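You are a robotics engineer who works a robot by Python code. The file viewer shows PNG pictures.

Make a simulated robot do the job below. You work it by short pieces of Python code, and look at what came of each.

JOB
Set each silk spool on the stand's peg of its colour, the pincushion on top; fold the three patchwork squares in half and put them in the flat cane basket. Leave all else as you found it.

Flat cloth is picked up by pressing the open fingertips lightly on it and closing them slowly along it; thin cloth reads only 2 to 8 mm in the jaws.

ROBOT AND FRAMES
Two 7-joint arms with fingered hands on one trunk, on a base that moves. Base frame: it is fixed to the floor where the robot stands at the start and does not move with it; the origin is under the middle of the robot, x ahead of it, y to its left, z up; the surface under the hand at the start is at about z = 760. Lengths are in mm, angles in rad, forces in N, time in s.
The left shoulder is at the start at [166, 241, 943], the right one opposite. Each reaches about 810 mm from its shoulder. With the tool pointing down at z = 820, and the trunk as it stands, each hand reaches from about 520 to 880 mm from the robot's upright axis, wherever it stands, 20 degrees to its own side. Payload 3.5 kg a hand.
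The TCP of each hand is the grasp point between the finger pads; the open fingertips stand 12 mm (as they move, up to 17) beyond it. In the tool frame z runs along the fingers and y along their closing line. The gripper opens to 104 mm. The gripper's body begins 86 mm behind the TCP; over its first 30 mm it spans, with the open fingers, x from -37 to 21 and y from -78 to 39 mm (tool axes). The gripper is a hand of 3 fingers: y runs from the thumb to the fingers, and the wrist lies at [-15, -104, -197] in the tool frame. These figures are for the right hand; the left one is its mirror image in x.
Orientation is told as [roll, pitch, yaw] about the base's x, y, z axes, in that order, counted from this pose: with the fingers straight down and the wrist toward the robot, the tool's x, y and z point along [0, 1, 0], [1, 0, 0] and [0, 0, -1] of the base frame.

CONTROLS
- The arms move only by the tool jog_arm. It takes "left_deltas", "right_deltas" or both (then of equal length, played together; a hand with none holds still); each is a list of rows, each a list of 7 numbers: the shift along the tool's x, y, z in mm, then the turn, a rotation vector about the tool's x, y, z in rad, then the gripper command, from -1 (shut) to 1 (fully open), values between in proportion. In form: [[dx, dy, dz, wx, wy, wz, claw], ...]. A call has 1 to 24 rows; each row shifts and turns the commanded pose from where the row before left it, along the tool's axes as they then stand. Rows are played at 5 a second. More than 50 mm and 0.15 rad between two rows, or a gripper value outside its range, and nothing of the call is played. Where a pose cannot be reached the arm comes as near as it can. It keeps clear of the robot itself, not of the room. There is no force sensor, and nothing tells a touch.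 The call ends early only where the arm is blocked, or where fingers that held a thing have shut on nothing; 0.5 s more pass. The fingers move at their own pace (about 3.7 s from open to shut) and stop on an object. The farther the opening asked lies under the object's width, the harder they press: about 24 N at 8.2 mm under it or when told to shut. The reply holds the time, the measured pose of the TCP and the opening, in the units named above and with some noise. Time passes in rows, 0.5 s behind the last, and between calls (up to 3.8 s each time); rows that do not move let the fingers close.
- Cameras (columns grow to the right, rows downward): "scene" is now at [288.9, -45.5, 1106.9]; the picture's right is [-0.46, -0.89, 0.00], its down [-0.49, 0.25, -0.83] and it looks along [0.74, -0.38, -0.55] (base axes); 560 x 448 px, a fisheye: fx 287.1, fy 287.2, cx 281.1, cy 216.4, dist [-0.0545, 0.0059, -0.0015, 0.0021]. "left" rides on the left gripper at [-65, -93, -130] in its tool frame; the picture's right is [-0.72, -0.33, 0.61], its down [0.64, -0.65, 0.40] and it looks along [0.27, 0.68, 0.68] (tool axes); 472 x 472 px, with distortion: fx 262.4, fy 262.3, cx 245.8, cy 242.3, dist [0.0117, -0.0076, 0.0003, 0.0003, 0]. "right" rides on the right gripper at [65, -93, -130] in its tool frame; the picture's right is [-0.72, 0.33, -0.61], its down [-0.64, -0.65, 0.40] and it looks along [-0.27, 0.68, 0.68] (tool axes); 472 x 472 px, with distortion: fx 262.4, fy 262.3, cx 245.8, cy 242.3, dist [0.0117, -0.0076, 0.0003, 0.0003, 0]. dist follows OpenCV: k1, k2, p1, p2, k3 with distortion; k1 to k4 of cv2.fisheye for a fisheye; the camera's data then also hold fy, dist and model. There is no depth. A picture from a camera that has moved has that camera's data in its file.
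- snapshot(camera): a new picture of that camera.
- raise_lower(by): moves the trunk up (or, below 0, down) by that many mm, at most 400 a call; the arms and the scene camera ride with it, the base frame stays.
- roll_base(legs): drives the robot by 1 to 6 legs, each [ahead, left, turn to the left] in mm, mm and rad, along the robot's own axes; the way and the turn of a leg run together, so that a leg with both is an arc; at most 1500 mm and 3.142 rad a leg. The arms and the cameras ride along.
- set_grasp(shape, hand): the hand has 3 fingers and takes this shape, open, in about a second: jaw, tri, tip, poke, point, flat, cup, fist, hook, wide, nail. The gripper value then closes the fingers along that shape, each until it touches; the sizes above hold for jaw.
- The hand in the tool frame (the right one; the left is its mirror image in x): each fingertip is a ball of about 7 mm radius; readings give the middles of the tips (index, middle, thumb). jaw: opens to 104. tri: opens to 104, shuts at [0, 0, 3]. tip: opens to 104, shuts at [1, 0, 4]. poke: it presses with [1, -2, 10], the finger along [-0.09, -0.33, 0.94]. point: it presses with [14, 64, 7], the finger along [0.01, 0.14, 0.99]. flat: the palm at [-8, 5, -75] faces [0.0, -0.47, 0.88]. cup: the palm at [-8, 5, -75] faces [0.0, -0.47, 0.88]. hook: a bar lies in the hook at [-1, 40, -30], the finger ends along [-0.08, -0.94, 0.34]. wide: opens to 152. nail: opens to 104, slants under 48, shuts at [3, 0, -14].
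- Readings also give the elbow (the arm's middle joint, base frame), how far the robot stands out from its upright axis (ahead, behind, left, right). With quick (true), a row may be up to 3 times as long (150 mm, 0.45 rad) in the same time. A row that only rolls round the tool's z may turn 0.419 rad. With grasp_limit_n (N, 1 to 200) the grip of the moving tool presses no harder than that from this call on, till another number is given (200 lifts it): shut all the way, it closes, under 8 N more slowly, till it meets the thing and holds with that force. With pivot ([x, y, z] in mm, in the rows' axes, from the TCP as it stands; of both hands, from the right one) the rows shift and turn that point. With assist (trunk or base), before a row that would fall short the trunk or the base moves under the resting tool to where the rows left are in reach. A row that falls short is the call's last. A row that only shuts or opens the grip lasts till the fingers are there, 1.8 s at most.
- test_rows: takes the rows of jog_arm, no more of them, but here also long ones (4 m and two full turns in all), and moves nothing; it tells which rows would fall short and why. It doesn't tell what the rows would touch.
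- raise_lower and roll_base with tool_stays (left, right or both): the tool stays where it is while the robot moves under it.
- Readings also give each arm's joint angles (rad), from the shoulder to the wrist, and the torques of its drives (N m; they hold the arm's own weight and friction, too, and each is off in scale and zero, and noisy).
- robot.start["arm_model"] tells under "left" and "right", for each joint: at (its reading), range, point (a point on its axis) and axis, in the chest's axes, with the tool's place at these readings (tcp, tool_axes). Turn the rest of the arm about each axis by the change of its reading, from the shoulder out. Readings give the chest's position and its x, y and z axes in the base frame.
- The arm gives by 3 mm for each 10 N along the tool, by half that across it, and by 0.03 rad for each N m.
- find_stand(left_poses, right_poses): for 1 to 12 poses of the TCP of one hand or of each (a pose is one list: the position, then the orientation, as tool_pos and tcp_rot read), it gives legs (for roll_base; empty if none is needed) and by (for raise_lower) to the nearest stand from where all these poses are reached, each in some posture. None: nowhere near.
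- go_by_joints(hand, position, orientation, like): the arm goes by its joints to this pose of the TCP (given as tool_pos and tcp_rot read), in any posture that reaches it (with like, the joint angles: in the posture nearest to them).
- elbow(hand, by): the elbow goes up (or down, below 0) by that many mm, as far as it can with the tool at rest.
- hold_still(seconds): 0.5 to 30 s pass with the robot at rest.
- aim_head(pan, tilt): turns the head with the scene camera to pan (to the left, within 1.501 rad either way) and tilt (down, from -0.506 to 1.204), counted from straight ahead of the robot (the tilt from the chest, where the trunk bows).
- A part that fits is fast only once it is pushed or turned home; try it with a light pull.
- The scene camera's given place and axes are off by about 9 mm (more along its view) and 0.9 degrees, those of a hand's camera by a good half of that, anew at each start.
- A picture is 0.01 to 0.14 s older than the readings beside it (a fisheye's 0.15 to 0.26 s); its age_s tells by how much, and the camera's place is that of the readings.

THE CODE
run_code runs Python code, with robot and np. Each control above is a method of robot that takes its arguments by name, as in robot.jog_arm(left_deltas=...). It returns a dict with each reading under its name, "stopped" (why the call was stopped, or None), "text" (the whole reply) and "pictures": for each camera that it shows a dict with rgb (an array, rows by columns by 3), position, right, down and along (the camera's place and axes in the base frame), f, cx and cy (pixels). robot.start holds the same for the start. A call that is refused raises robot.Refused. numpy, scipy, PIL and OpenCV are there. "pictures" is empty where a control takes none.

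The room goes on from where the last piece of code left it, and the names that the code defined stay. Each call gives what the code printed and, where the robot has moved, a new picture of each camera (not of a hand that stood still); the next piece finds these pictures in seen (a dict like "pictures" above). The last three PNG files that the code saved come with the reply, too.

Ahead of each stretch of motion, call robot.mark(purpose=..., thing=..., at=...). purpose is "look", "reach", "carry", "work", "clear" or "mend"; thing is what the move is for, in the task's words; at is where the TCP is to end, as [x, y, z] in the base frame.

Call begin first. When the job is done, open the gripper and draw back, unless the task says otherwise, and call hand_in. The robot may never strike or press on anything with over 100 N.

Request:
begin()

```text
The code runs in /workdir/runs/start0.
clock: 0.0
left_tool_pos: [539.6, 17.8, 1131.0]
left_tcp_rot: [0.0, 0.0, 0.0]
left_finger_gap: 103.7
left_shape: jaw
left_fingertips: [[-6.1, 58.3, 3.3], [10.9, 59.5, 4.2], [0.8, -59.2, 1.6]]
left_joint angles: [2.827, 0.136, -1.351, 1.183, 1.655, -1.866, 1.08]
left_joint torques: [9.0, 2.19, 4.39, -2.66, -0.41, 0.32, -0.06]
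left_elbow: [365.0, 254.0, 1171.0]
right_tool_pos: [349.7, -428.2, 948.4]
right_tcp_rot: [0.0, 0.0, 0.0]
right_finger_gap: 103.6
right_shape: jaw
right_fingertips: [[6.0, 57.7, 3.0], [-10.5, 58.5, 3.5], [1.1, -59.3, 2.0]]
right_joint angles: [-0.838, 1.223, 2.278, 2.271, 1.915, -1.787, 0.431]
right_joint torques: [0.09, 3.77, 2.96, -2.87, -0.08, 0.7, 0.09]
right_elbow: [82.0, -531.0, 936.0]
trunk travel left (down, up): [-46.0, 709.0]
robot x, y, heading: [-0.8, -0.3, -0.005]
stands out: [620.0, 240.0, 320.0, 600.0]
chest position: [148.1, 0.0, 951.3]
chest axes: [[0.9114, 0.0, -0.4114], [0.0, 1.0, 0.0], [0.4114, 0.0, 0.9114]]
head pan, tilt: [-0.475, 0.585]
at 0 s; pictures: scene, right, left
```

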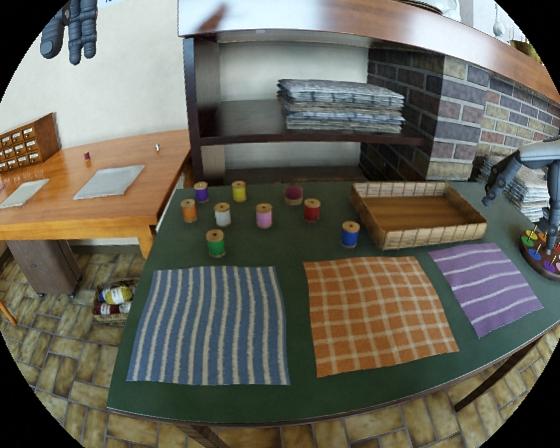

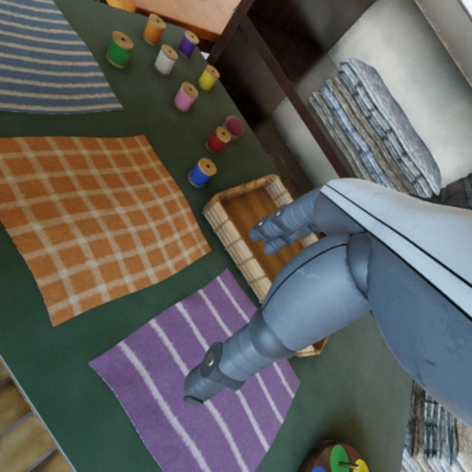

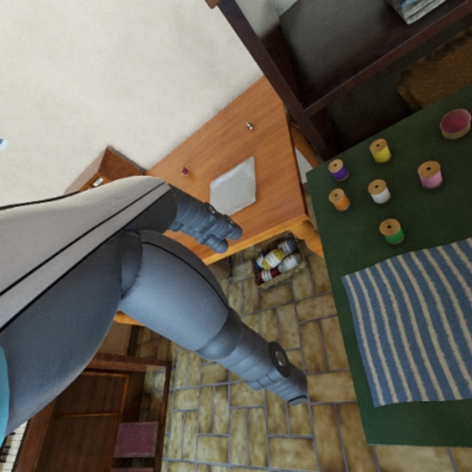

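```python
import numpy as np, cv2, json
from PIL import Image
s=robot.start
print(s.keys())
for k,v in s.items():
    if k not in('pictures','text'): print(k,v)
for c,p in s['pictures'].items():
    print(c,{k:(v if k!='rgb' else v.shape) for k,v in p.items()})
def up(img,name,f=2,box=None):
    if box is not None:
        x0,y0,x1,y1=box; img=img[y0:y1,x0:x1]
    im=cv2.resize(img,None,fx=f,fy=f,interpolation=cv2.INTER_CUBIC)
    Image.fromarray(im).save(name)
up(s['pictures']['scene']['rgb'],'a.png',2.5)
up(s['pictures']['right']['rgb'],'b.png',2.5)
```

```text
dict_keys(['stopped', 'text', 'clock', 'left_tool_pos', 'left_tcp_rot', 'left_finger_gap', 'left_shape', 'left_fingertips', 'left_joint angles', 'left_joint torques', 'left_elbow', 'right_tool_pos', 'right_tcp_rot', 'right_finger_gap', 'right_shape', 'right_fingertips', 'right_joint angles', 'right_joint torques', 'right_elbow', 'trunk travel left (down, up)', 'robot x, y, heading', 'stands out', 'chest position', 'chest axes', 'head pan, tilt', 'pictures', 'arm_model'])
stopped None
clock 0.0
left_tool_pos [539.6, 17.8, 1131.0]
left_tcp_rot [0.0, 0.0, 0.0]
left_finger_gap 103.7
left_shape jaw
left_fingertips [[-6.1, 58.3, 3.3], [10.9, 59.5, 4.2], [0.8, -59.2, 1.6]]
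left_joint angles [2.827, 0.136, -1.351, 1.183, 1.655, -1.866, 1.08]
left_joint torques [9.0, 2.19, 4.39, -2.66, -0.41, 0.32, -0.06]
left_elbow [365.0, 254.0, 1171.0]
right_tool_pos [349.7, -428.2, 948.4]
right_tcp_rot [0.0, 0.0, 0.0]
right_finger_gap 103.6
right_shape jaw
right_fingertips [[6.0, 57.7, 3.0], [-10.5, 58.5, 3.5], [1.1, -59.3, 2.0]]
right_joint angles [-0.838, 1.223, 2.278, 2.271, 1.915, -1.787, 0.431]
right_joint torques [0.09, 3.77, 2.96, -2.87, -0.08, 0.7, 0.09]
right_elbow [82.0, -531.0, 936.0]
trunk travel left (down, up) [-46.0, 709.0]
robot x, y, heading [-0.8, -0.3, -0.005]
stands out [620.0, 240.0, 320.0, 600.0]
chest position [148.1, 0.0, 951.3]
chest axes [[0.9114, 0.0, -0.4114], [0.0, 1.0, 0.0], [0.4114, 0.0, 0.9114]]
head pan, tilt [-0.475, 0.585]
arm_model {'left': {'at': [2.82761, 0.13631, -1.35019, 1.18368, 1.65475, -1.86646, 1.08106], 'range': [[-1.15192, 2.96706], [-0.40143, 2.56563], [-2.56563, 2.56563], [0.03491, 2.51327], [-2.86234, 2.86234], [-2.00713, 2.00713], [-3.00197, 3.00197]], 'point': [[20.0, 173.5, 0.0], [20.0, 240.5, 0.0], [47.7, 252.8, 85.3], [107.5, 253.7, 289.8], [114.0, 192.6, 360.4], [106.5, 32.9, 461.7], [154.8, 32.9, 435.3]], 'axis': [[0.0, -1.0, 0.0], [-0.9511, 0.0, 0.3089], [-0.3061, -0.1359, -0.9423], [0.9372, -0.2168, -0.2732], [0.0393, 0.8439, -0.535], [-0.4239, -0.4708, -0.7737], [-0.877, 0.0001, 0.4805]], 'slides': [False, False, False, False, False, False, False], 'tcp': [282.9, 17.7, 324.8], 'tool_axes': [[-0.0002, 1.0, -0.0005], [0.9115, 0.0004, 0.4113], [0.4113, -0.0004, -0.9115]]}, 'right': {'at': [-0.83741, 1.22295, 2.27748, 2.27085, 1.91532, -1.78792, 0.43057], 'range': [[-1.15192, 2.96706], [-0.40143, 2.56563], [-2.56563, 2.56563], [0.03491, 2.51327], [-2.86234, 2.86234], [-2.00713, 2.00713], [-3.00197,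 3.00197]], 'point': [[20.0, -173.5, 0.0], [20.0, -240.5, 0.0], [-2.9, -325.6, -20.6], [-53.6, -531.5, -41.2], [-36.3, -520.7, 50.1], [8.6, -443.5, 217.1], [56.8, -443.5, 190.7]], 'axis': [[0.0, -1.0, 0.0], [-0.6693, 0.0, 0.743], [-0.2533, -0.9401, -0.2282], [-0.9626, 0.2214, 0.1564], [0.237, 0.4074, 0.8819], [0.2012, -0.9087, 0.3657], [0.877, 0.0009, -0.4804]], 'slides': [False, False, False, False, False, False, False], 'tcp': [184.9, -428.2, 80.3], 'tool_axes': [[-0.0008, 1.0, 0.0005], [0.9115, 0.0005, 0.4113], [0.4113, 0.0007, -0.9115]]}}
scene {'position': array([ 288.9,  -45.5, 1106.9]), 'right': array([-0.4574, -0.8893,  0.    ]), 'down': array([-0.4912,  0.2526, -0.8336]), 'along': array([ 0.7413, -0.3813, -0.5523]), 'f': 287.1, 'cx': 281.1, 'cy': 216.4, 'fy': 287.2, 'dist': array([-0.0545,  0.0059, -0.0015,  0.0021]), 'model': 'fisheye', 'age_s': 0.205, 'rgb': (448, 560, 3)}
right {'position': array([ 256.1, -364.1, 1078.9]), 'right': array([ 0.3285, -0.719 ,  0.6125]), 'down': array([-0.6518, -0.6419, -0.404 ]), 'along': array([ 0.6835, -0.2664, -0.6795]), 'f': 262.4, 'cx': 245.8, 'cy': 242.3, 'fy': 262.3, 'dist': array([ 0.0117, -0.0076,  0.0003,  0.0003,  0.    ]), 'model': 'radial', 'age_s': 0.102, 'rgb': (472, 472, 3)}
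left {'position': array([ 445.6,  -47.5, 1260.9]), 'right': array([-0.3254, -0.7201, -0.6128]), 'down': array([-0.6546,  0.6392, -0.4036]), 'along': array([ 0.6823,  0.2698, -0.6794]), 'f': 262.4, 'cx': 245.8, 'cy': 242.3, 'fy': 262.3, 'dist': array([ 0.0117, -0.0076,  0.0003,  0.0003,  0.    ]), 'model': 'radial', 'age_s': 0.117, 'rgb': (472, 472, 3)}
at 0 s; pictures: a.png, b.png
```

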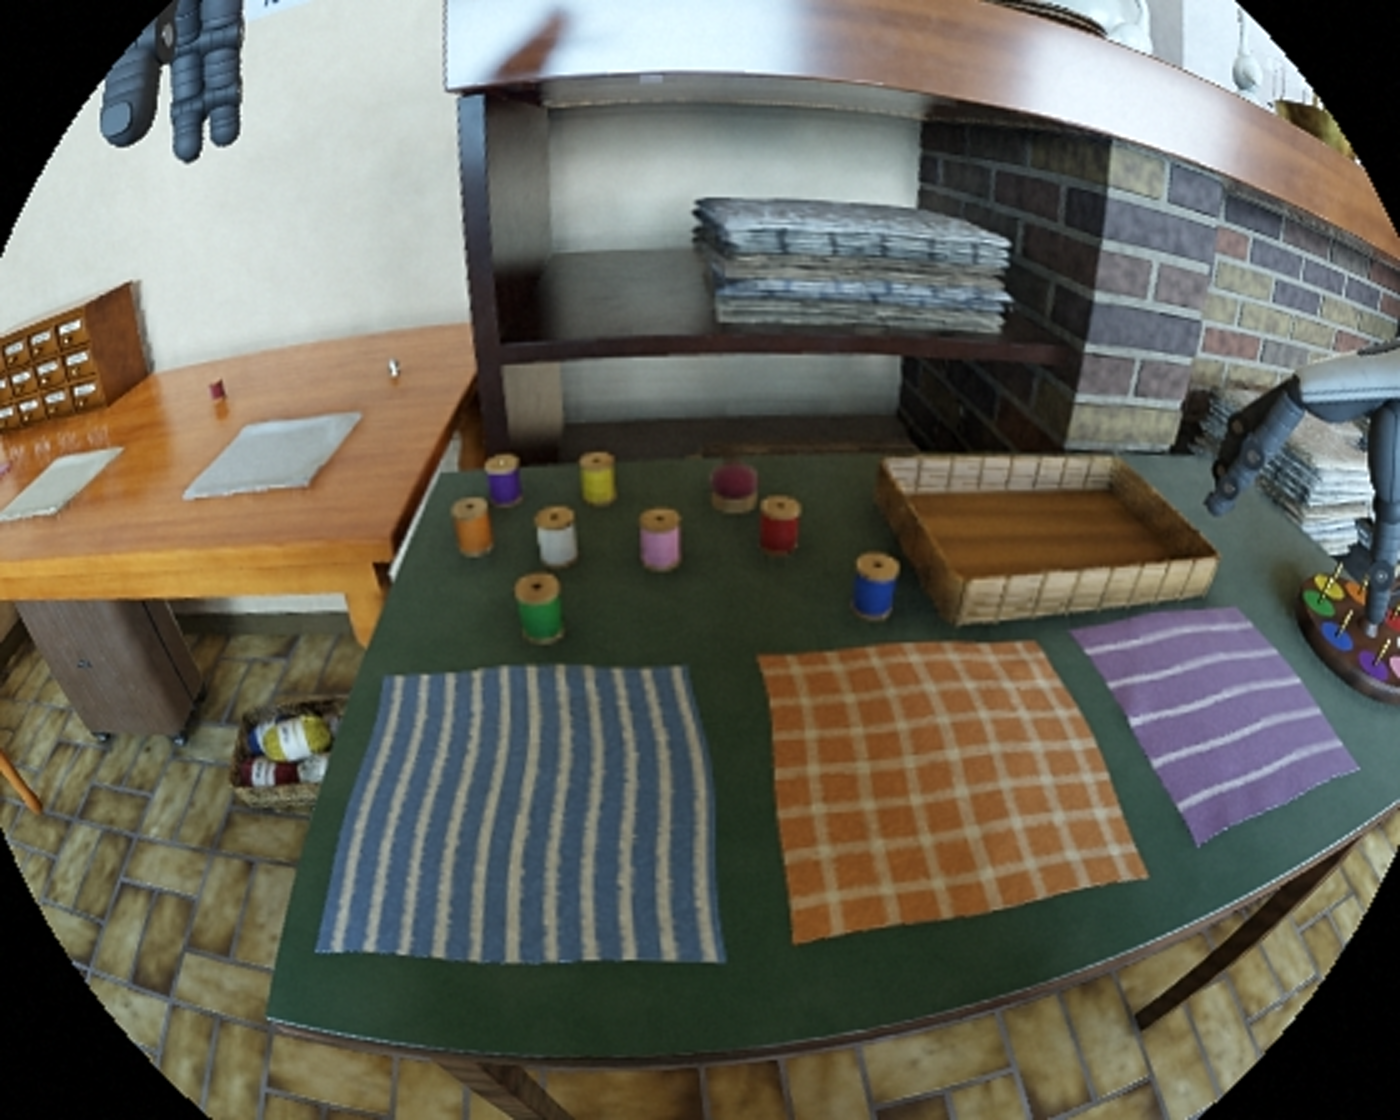

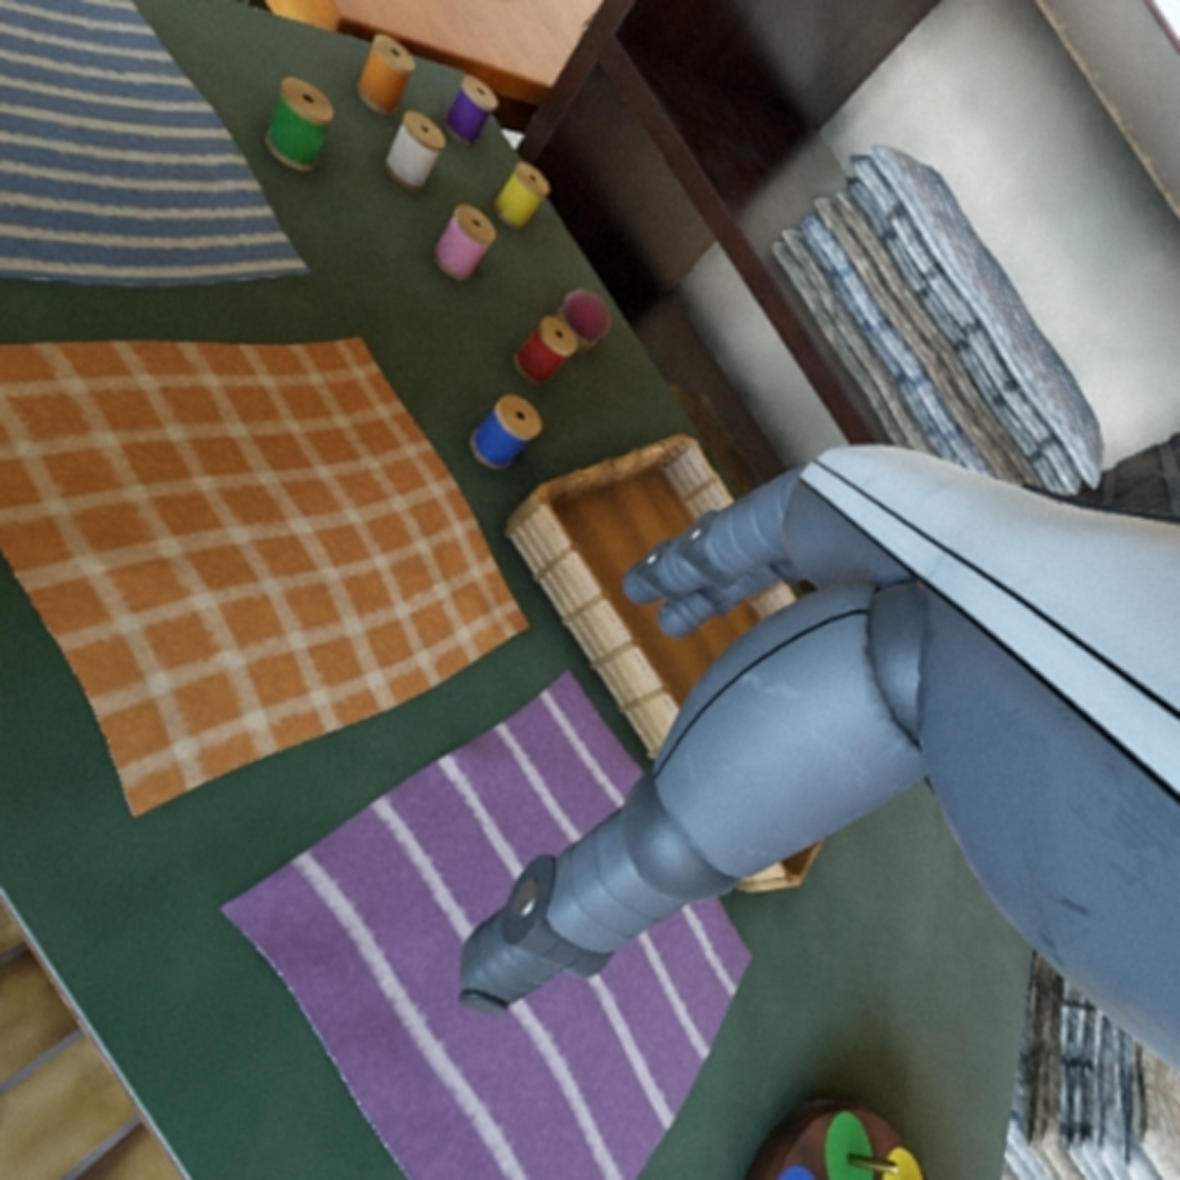

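```python
from scipy.spatial.transform import Rotation as Rot
def camR(p): return np.stack([p['right'],p['down'],p['along']],1)
def Kmat(p): return np.array([[p['f'],0,p['cx']],[0,p.get('fy',p['f']),p['cy']],[0,0,1.]])
def proj(p,P):
    P=np.asarray(P,float); sh=P.shape[:-1]; P=P.reshape(-1,3)
    c=(P-p['position'])@camR(p)
    d=p['dist']
    if p['model']=='fisheye':
        r=np.hypot(c[:,0],c[:,1])+1e-12; th=np.arctan2(r,c[:,2])
        td=th*(1+d[0]*th**2+d[1]*th**4+d[2]*th**6+d[3]*th**8)
        x=td*c[:,0]/r; y=td*c[:,1]/r
        bad=th>1.4
    else:
        z=np.where(c[:,2]>1e-6,c[:,2],1e-6)
        a=c[:,0]/z;b=c[:,1]/z;r2=a*a+b*b
        bad=(c[:,2]<=1e-6)|(r2>3)
        r2=np.minimum(r2,3)
        k=1+d[0]*r2+d[1]*r2**2+d[4]*r2**3
        x=a*k+2*d[2]*a*b+d[3]*(r2+2*a*a); y=b*k+d[2]*(r2+2*b*b)+2*d[3]*a*b
    uv=np.stack([p['f']*x+p['cx'],p['fy']*y+p['cy']],-1)
    uv[bad]=-1000
    return uv.reshape(sh+(2,))
def ray(p,uv):
    uv=np.asarray(uv,float).reshape(-1,1,2)
    if p['model']=='fisheye':
        x=(uv[:,0,0]-p['cx'])/p['f']; y=(uv[:,0,1]-p['cy'])/p['fy']; td=np.hypot(x,y)+1e-12; th=td.copy(); d=p['dist']
        for i in range(20):
            th=td/(1+d[0]*th**2+d[1]*th**4+d[2]*th**6+d[3]*th**8)
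        c=np.stack([np.sin(th)*x/td,np.sin(th)*y/td,np.cos(th)],1)
    else:
        n=cv2.undistortPoints(uv,Kmat(p),np.array(p['dist'])).reshape(-1,2)
        c=np.c_[n,np.ones(len(n))]; c/=np.linalg.norm(c,axis=1)[:,None]
    return c@camR(p).T
def onz(p,uv,z):
    r=ray(p,uv); t=(z-p['position'][2])/r[:,2]
    return np.squeeze(p['position']+r*t[:,None])
def tri(obs):
    A=np.zeros((3,3));b=np.zeros(3);rs=[]
    for p,uv in obs:
        r=ray(p,uv)[0];M=np.eye(3)-np.outer(r,r);A+=M;b+=M@p['position'];rs.append((M,p['position']))
    X=np.linalg.solve(A,b)
    return X,[float(np.linalg.norm(M@(X-o))) for M,o in rs]
def topview(p,z,xr,yr,s=1.0,grid=50,name=None):
    # picture: up=+x, left=+y
    xs=np.arange(xr[1],xr[0],-1/s); ys=np.arange(yr[1],yr[0],-1/s)
    Y,X=np.meshgrid(ys,xs); uv=proj(p,np.stack([X,Y,np.full_like(X,z)],-1)).astype(np.float32)
    im=cv2.remap(p['rgb'],uv[...,0],uv[...,1],cv2.INTER_CUBIC)
    if grid:
        o=im.copy()
        for x in np.arange(np.ceil(xr[0]/grid)*grid,xr[1],grid):
            r=int(round((xr[1]-x)*s)); cv2.line(o,(0,r),(im.shape[1],r),(255,255,255),1)
        for y in np.arange(np.ceil(yr[0]/grid)*grid,yr[1],grid):
            c=int(round((yr[1]-y)*s)); cv2.line(o,(c,0),(c,im.shape[0]),(255,255,255),1)
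        im=cv2.addWeighted(im,0.75,o,0.25,0)
        for x in np.arange(np.ceil(xr[0]/grid)*grid,xr[1],grid):
            r=int(round((xr[1]-x)*s)); cv2.putText(im,str(int(x)),(0,r),0,0.4,(255,255,0),1)
        for y in np.arange(np.ceil(yr[0]/grid)*grid,yr[1],grid):
            c=int(round((yr[1]-y)*s)); cv2.putText(im,str(int(y)),(c,12),0,0.4,(255,255,0),1)
    if name: Image.fromarray(im).save(name)
    return im
S0=s['pictures']
topview(S0['scene'],760,(150,950),(-900,300),1.2,name='a.png')
topview(S0['right'],760,(150,950),(-900,300),1.2,name='b.png')
topview(S0['left'],760,(150,950),(-900,300),1.2,name='c.png');
```

```text
at 0 s; pictures: a.png, b.png, c.png
```

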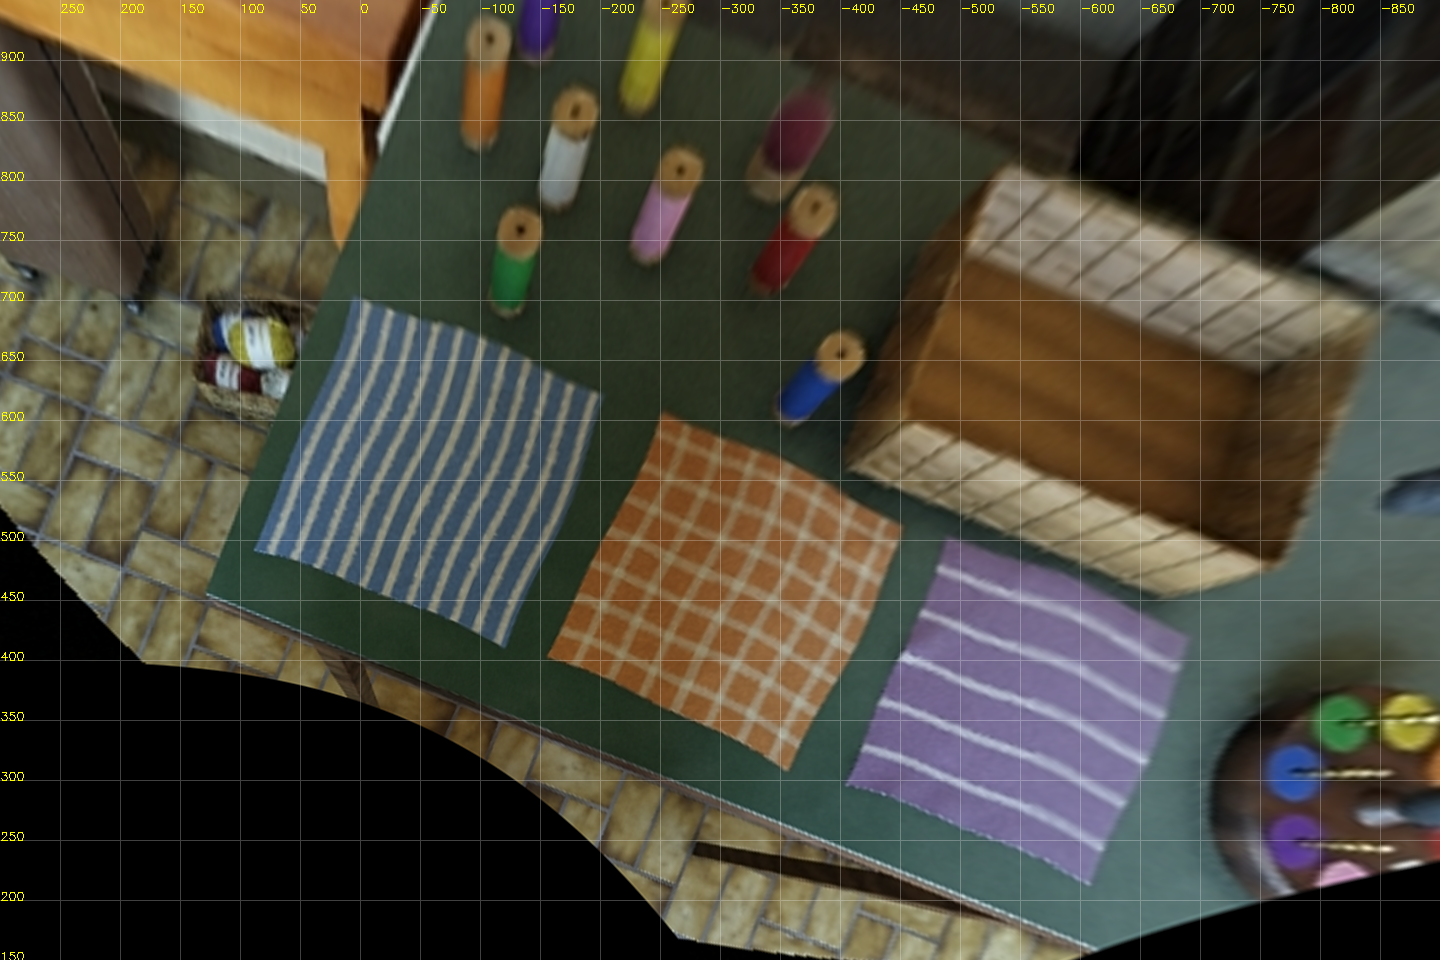

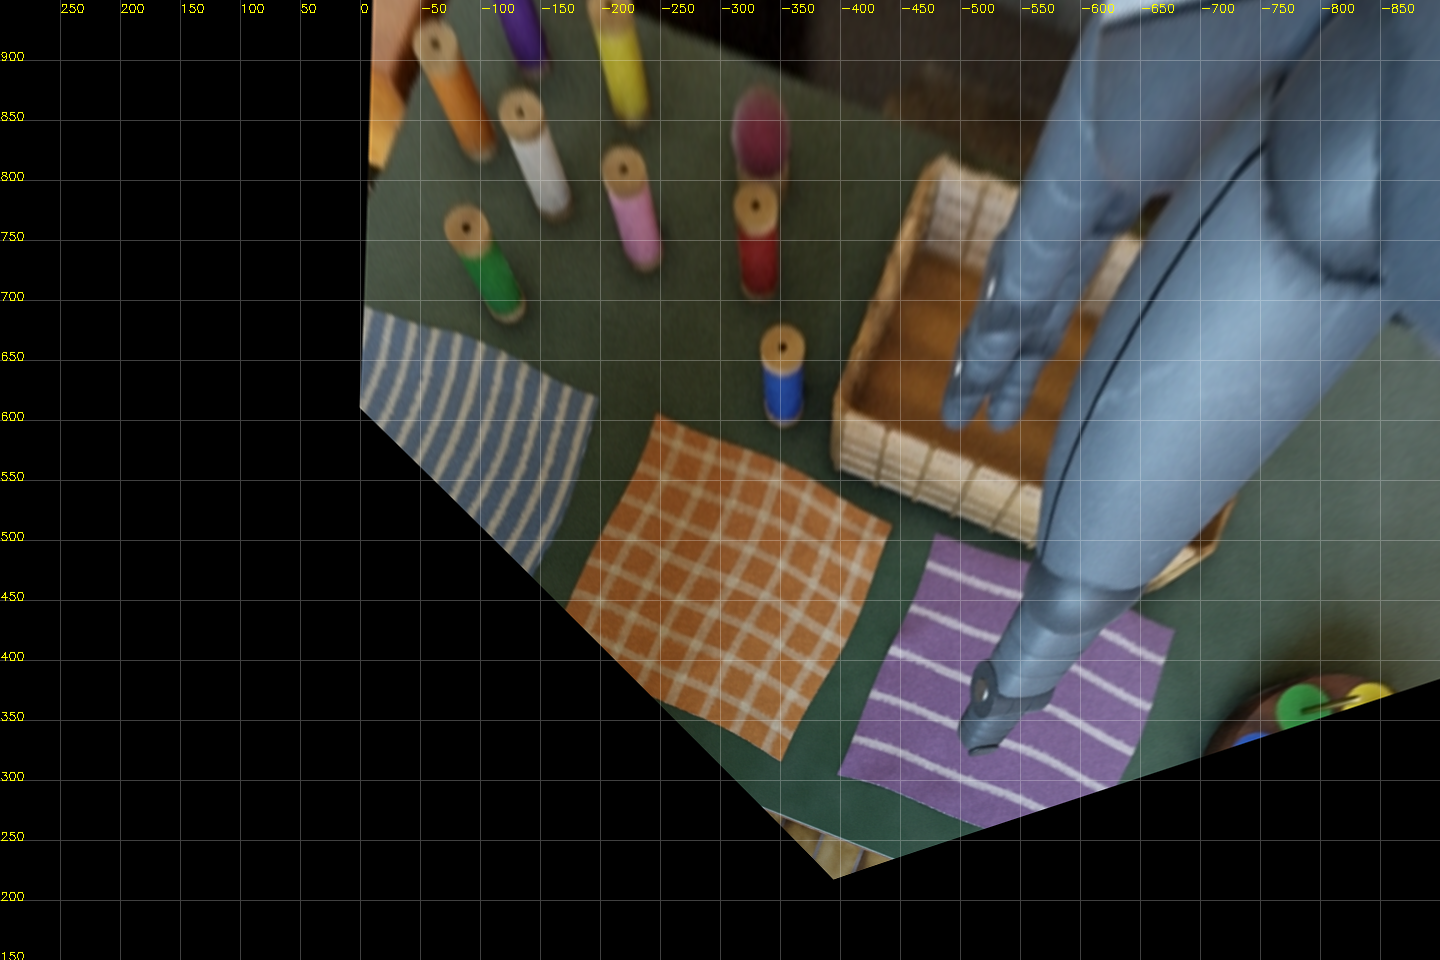

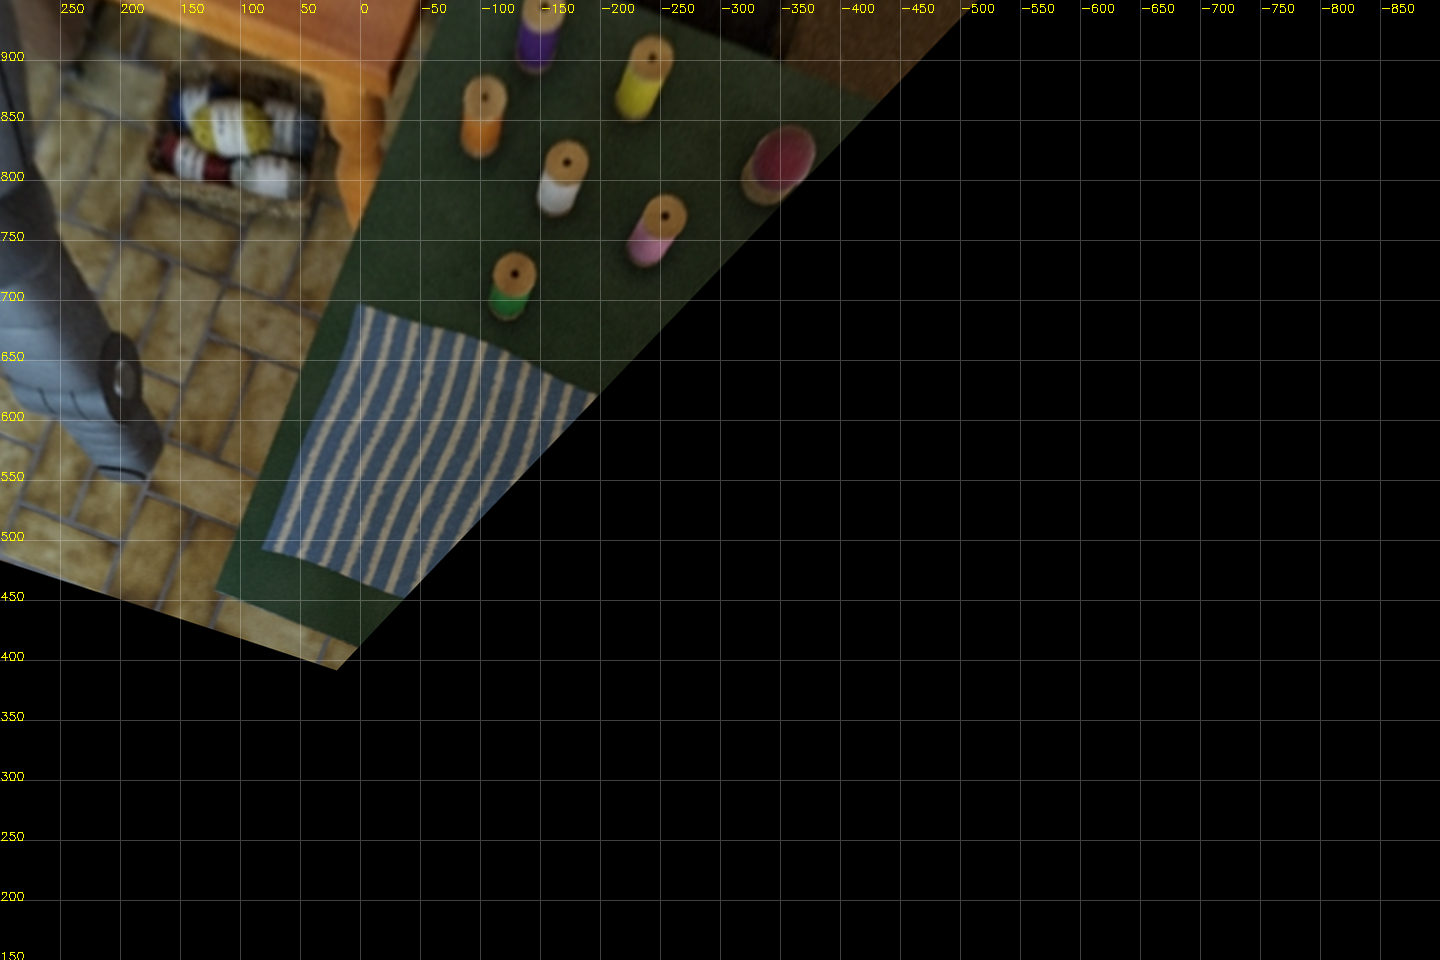

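```python
robot.mark(purpose="look",thing="spool stand",at=[349.7,-428.2,948.4])
r=robot.aim_head(pan=-1.15,tilt=0.45)
print(r['text'])
p=robot.snapshot(camera='scene')['pictures']['scene']; S1=p
up(p['rgb'],'a.png',2.5)
topview(p,760,(-100,800),(-1300,-200),1.2,name='b.png');
```

```text
clock: 1.4
left_tool_pos: [539.6, 17.7, 1131.0]
left_tcp_rot: [0.0, 0.0, 0.0]
left_finger_gap: 103.7
left_shape: jaw
left_fingertips: [[-6.1, 58.3, 3.3], [10.9, 59.5, 4.2], [0.8, -59.2, 1.6]]
left_joint angles: [2.827, 0.136, -1.351, 1.183, 1.655, -1.866, 1.08]
left_joint torques: [8.96, 2.27, 4.26, -2.6, -0.42, 0.32, -0.06]
left_elbow: [365.0, 254.0, 1171.0]
right_tool_pos: [349.7, -428.2, 948.4]
right_tcp_rot: [0.0, 0.0, 0.0]
right_finger_gap: 103.6
right_shape: jaw
right_fingertips: [[6.0, 57.7, 3.0], [-10.5, 58.5, 3.5], [1.1, -59.3, 2.0]]
right_joint angles: [-0.838, 1.223, 2.278, 2.271, 1.915, -1.787, 0.431]
right_joint torques: [0.1, 3.73, 2.99, -2.82, -0.07, 0.7, 0.09]
right_elbow: [82.0, -531.0, 936.0]
trunk travel left (down, up): [-46.0, 709.0]
robot x, y, heading: [-0.8, -0.3, -0.005]
stands out: [620.0, 240.0, 320.0, 600.0]
chest position: [148.1, 0.0, 951.3]
chest axes: [[0.9114, 0.0, -0.4114], [0.0, 1.0, 0.0], [0.4114, 0.0, 0.9114]]
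head pan, tilt: [-1.152, 0.452]
at 1 s; pictures: scene, a.png, b.png
```

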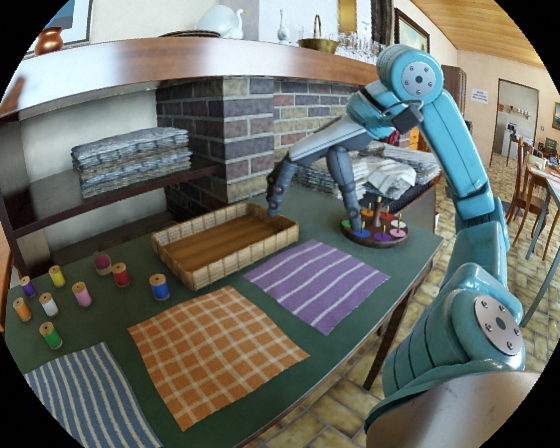

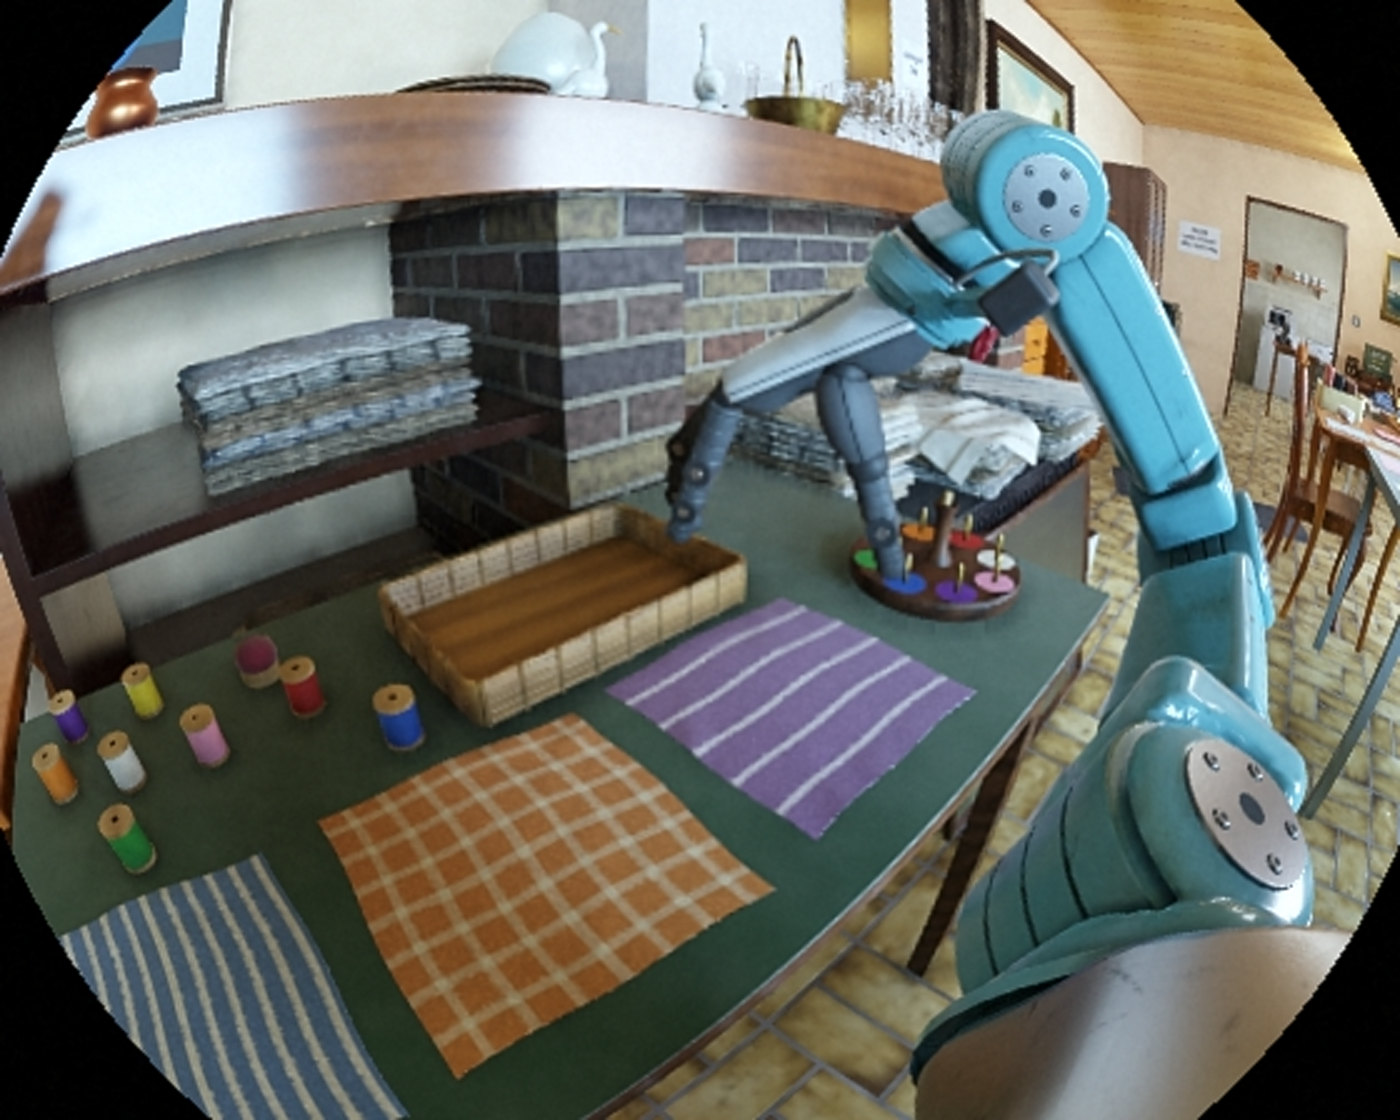

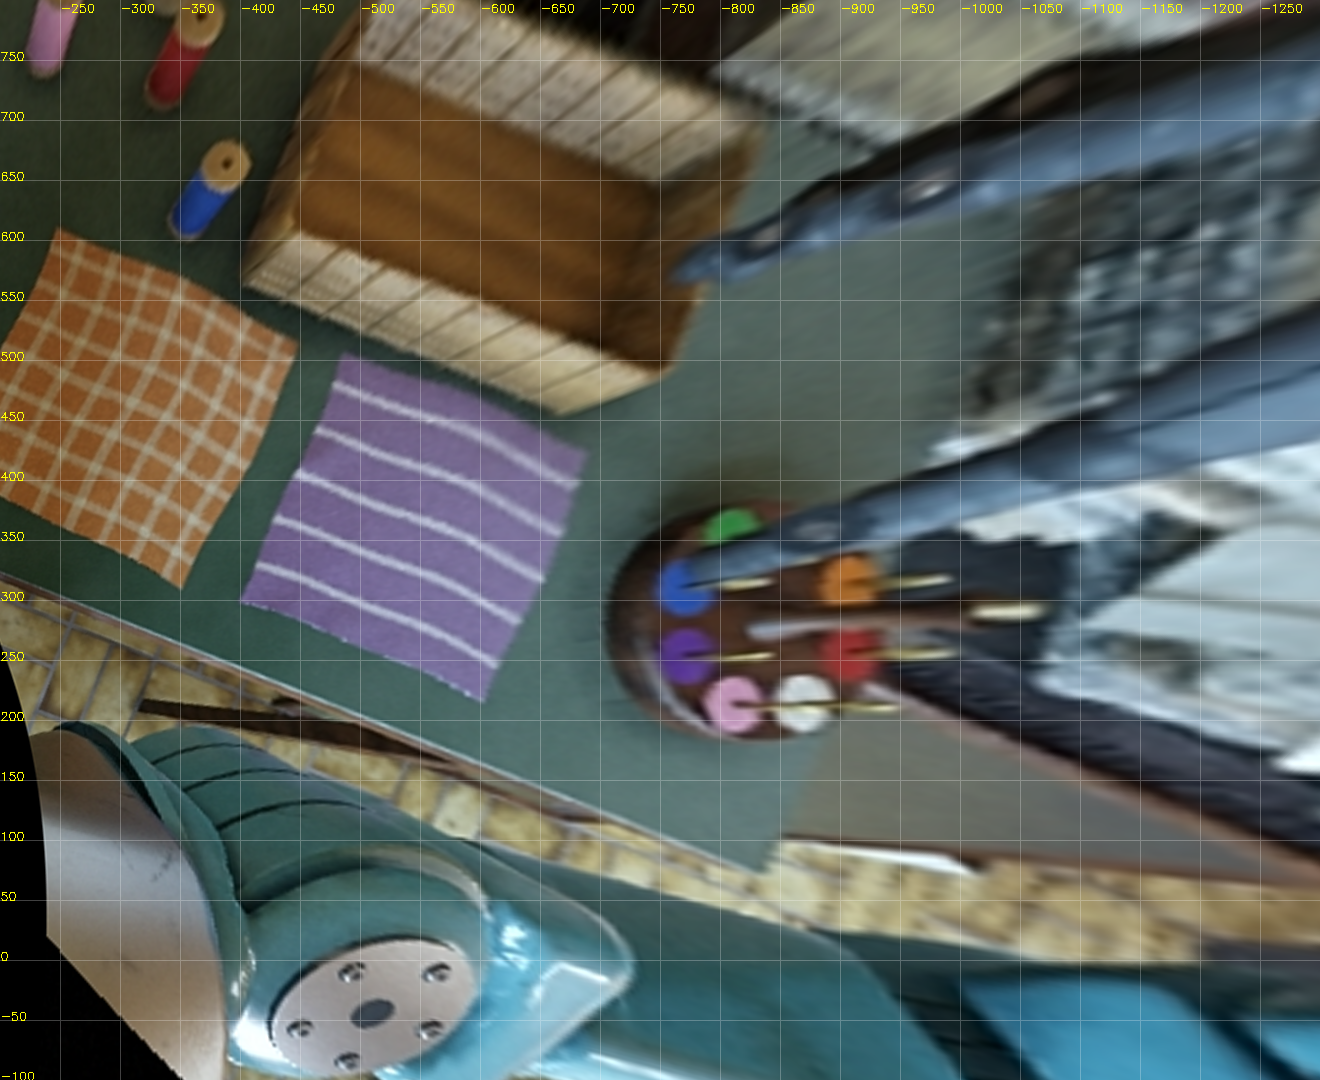

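```python
def crop(p,box,name,f=8,step=10):
    x0,y0,x1,y1=box
    img=p['rgb']
    # pixel centres map: out=(u-x0+0.5)*f-0.5
    im=cv2.resize(np.ascontiguousarray(img[y0:y1,x0:x1]),None,fx=f,fy=f,interpolation=cv2.INTER_CUBIC)
    for u in range(-(-x0//step)*step,x1,step):
        c=int((u-x0+.5)*f); cv2.line(im,(c,0),(c,8),(255,255,0),1); cv2.putText(im,str(u),(c-10,20),0,0.4,(255,255,0),1)
    for v in range(-(-y0//step)*step,y1,step):
        c=int((v-y0+.5)*f); cv2.line(im,(0,c),(8,c),(255,255,0),1); cv2.putText(im,str(v),(10,c+4),0,0.4,(255,255,0),1)
    if name: Image.fromarray(im).save(name)
    return im
crop(S1,(330,185,420,255),'a.png',12)
crop(S0['scene'],(175,170,365,265),'b.png',7)
crop(S0['left'],(320,95,472,255),'c.png',7);
```

```text
at 1 s; pictures: a.png, b.png, c.png
```

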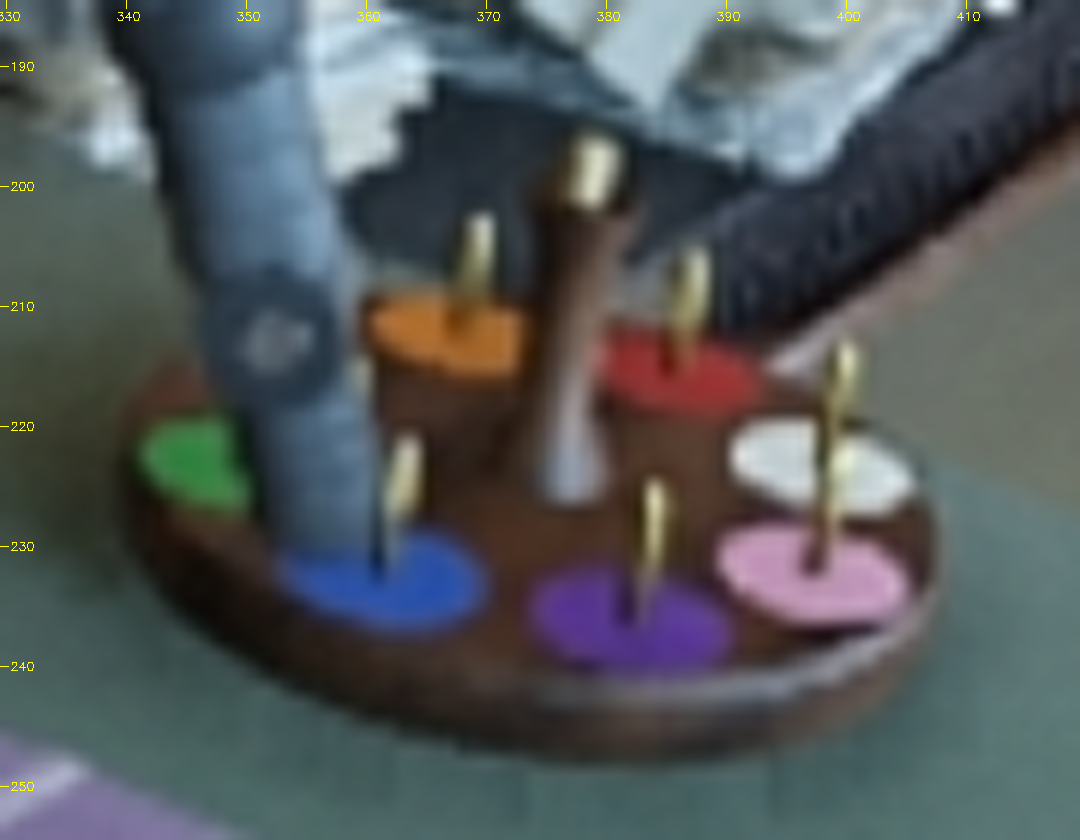

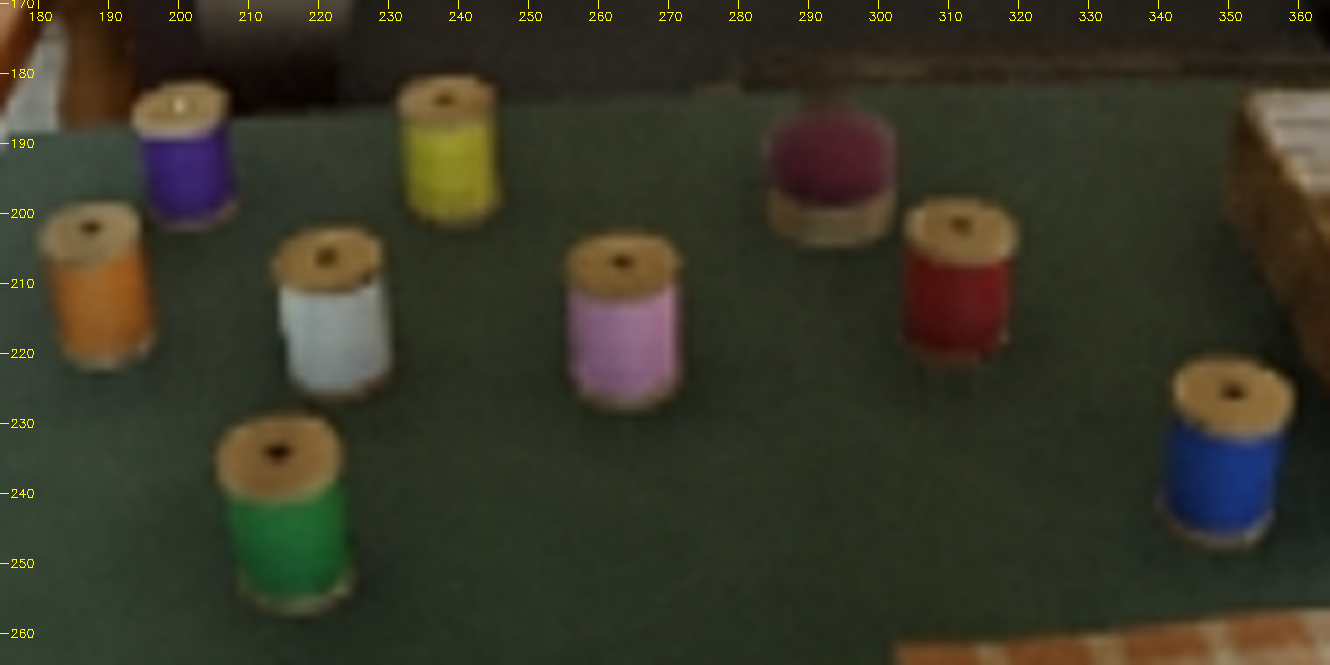

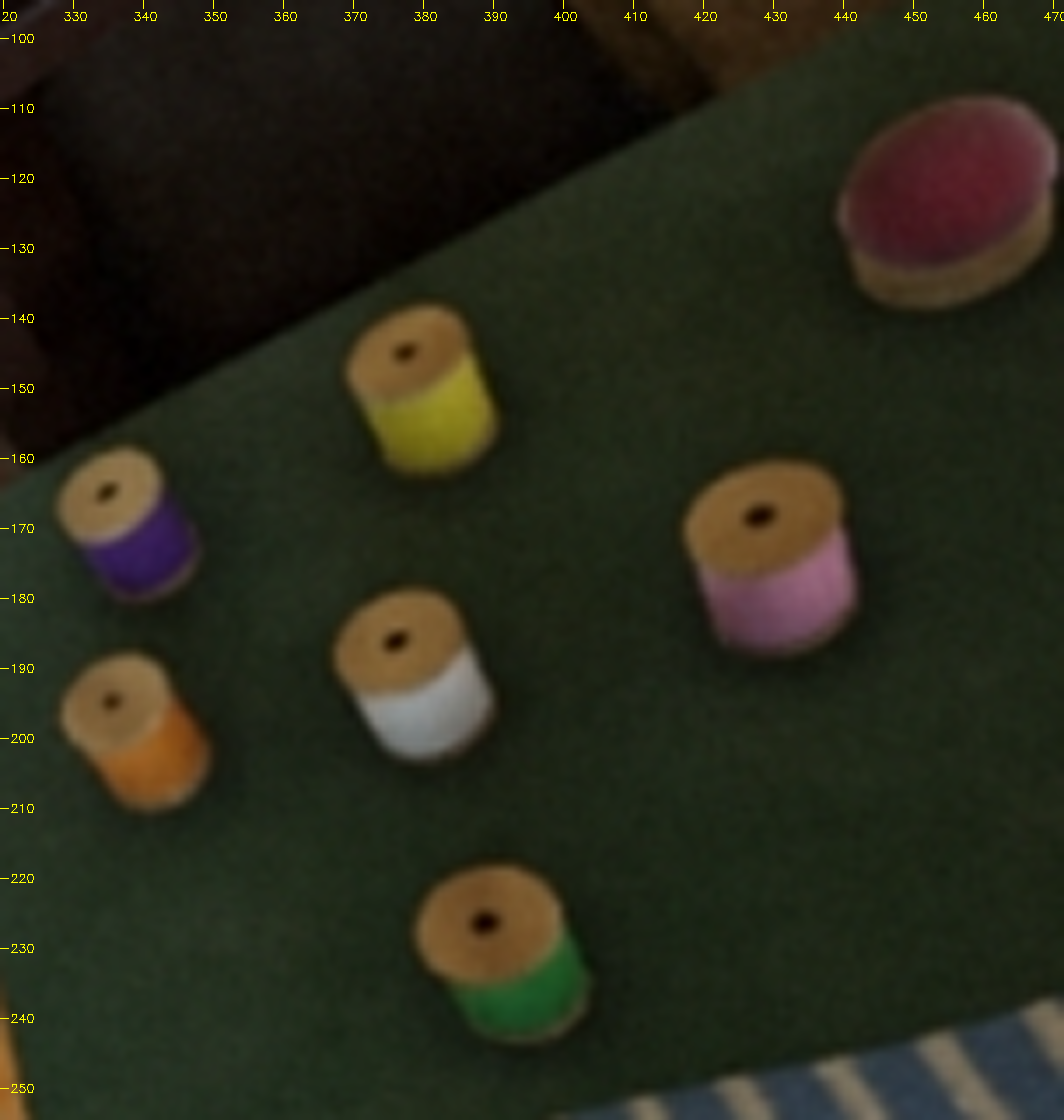

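```python
def darkc(p,uv,rad=3):
    g=p['rgb'].astype(float)[...,0]
    u0,v0=int(round(uv[0])),int(round(uv[1]))
    w=g[v0-rad:v0+rad+1,u0-rad:u0+rad+1]
    j,i=np.unravel_index(np.argmin(w),w.shape); u0+=i-rad; v0+=j-rad
    w=g[v0-2:v0+3,u0-2:u0+3]; bg=np.percentile(w,70); ww=np.clip(bg-w-0.15*(bg-w.min()),0,None)
    vv,uu=np.mgrid[v0-2:v0+3,u0-2:u0+3]
    return np.array([(uu*ww).sum()/ww.sum(),(vv*ww).sum()/ww.sum()])
sc={'purple':(200,184.5),'yellow':(238,184),'orange':(187.4,202),'white':(221,206.4),'pink':(263.3,207),'red':(311.8,201.7),'green':(214,234),'blue':(350.8,225.4)}
lf={'purple':(335,165),'yellow':(377.5,145),'orange':(335.6,194.8),'white':(376,186),'pink':(428,168),'green':(388.8,226.4)}
rt={'green':(123.5,38.5),'orange':(157,21),'purple':(192,37),'white':(169.5,51.5),'yellow':(213,70.5),'pink':(190.5,88.5),'red':(223.5,132.5),'blue':(208,165.5)}
OB={}
for k in sc:
    o=[]
    if k!='purple': o.append((S0['scene'],darkc(S0['scene'],sc[k],1)))
    if k in lf: o.append((S0['left'],darkc(S0['left'],lf[k],1)))
    o.append((S0['right'],darkc(S0['right'],rt[k],1)))
    OB[k]=o
    X,e=tri(o); print(k,X.round(1),np.round(e,1),[x[1].round(1) for x in o])
up(S0['left']['rgb'],'a.png',2.5)
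AM=s['arm_model']
def fk(hand,q,chest):
    m=AM[hand]; cp,cR=chest
    P=np.array(m['tcp'],float); R=np.array(m['tool_axes'],float).T
    pts=[np.array(x,float) for x in m['point']]
    for j in range(6,-1,-1):
        a=np.array(m['axis'][j]);a/=np.linalg.norm(a); Rj=Rot.from_rotvec(a*(q[j]-m['at'][j])).as_matrix(); o=np.array(m['point'][j])
        P=o+Rj@(P-o); R=Rj@R
        for k in range(j+1,7): pts[k]=o+Rj@(pts[k]-o)
    return cp+cR@P, cR@R, [cp+cR@x for x in pts]
def chest_of(r): return np.array(r['chest position'],float),np.array(r['chest axes'],float).T
R0=np.array([[0,1,0],[1,0,0],[0,0,-1.]]).T
def rpy2R(e): return Rot.from_euler('xyz',e).as_matrix()@R0
def R2rpy(R): return Rot.from_matrix(R@R0.T).as_euler('xyz')
for h in('left','right'):
    P,R,pts=fk(h,s[h+'_joint angles'],chest_of(s)); print(P.round(1),R2rpy(R).round(3),np.round(pts))
```

```text
purple [ 904.2 -144.3  799.4] [1.1 1.1] [array([334.8, 164.9]), array([192.1,  35.9])]
yellow [ 863.1 -227.1  801.7] [2.7 0.8 3.2] [array([238.1, 183.9]), array([377.5, 144.9]), array([212.7,  70.9])]
orange [834.  -99.3 802.2] [3.5 0.4 3.3] [array([187.4, 202.1]), array([335.5, 194.8]), array([157.5,  20.5])]
white [ 783.7 -161.9  802. ] [2.6 0.2 2.7] [array([221.2, 206.3]), array([376.2, 186.1]), array([169.5,  51.1])]
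pink [ 742.5 -237.6  801.4] [2.5 1.2 2.7] [array([263.4, 207. ]), array([428.1, 168.3]), array([190.1,  88.8])]
red [ 710.3 -333.9  804.8] [2.4 2.4] [array([311.7, 201.7]), array([223.2, 133.2])]
green [ 699.4 -122.3  801.1] [2.2 0.2 2.2] [array([214.3, 234.1]), array([388.8, 226.4]), array([122.7,  38.9])]
blue [ 605.7 -353.5  805.2] [1.4 1.4] [array([350.6, 225.5]), array([207.6, 165.7])]
[ 539.9   17.7 1130.6] [ 0.     0.001 -0.   ] [[ 166.  174.  943.]
 [ 166.  240.  943.]
 [ 227.  253. 1009.]
 [ 365.  254. 1171.]
 [ 401.  193. 1233.]
 [ 436.   33. 1328.]
 [ 469.   33. 1284.]]
[ 349.8 -428.1  948.5] [ 0.001 -0.001  0.   ] [[ 166. -174.  943.]
 [ 166. -240.  943.]
 [ 137. -326.  934.]
 [  82. -532.  936.]
 [ 136. -521. 1012.]
 [ 245. -443. 1146.]
 [ 278. -443. 1102.]]
at 1 s; pictures: a.png
```

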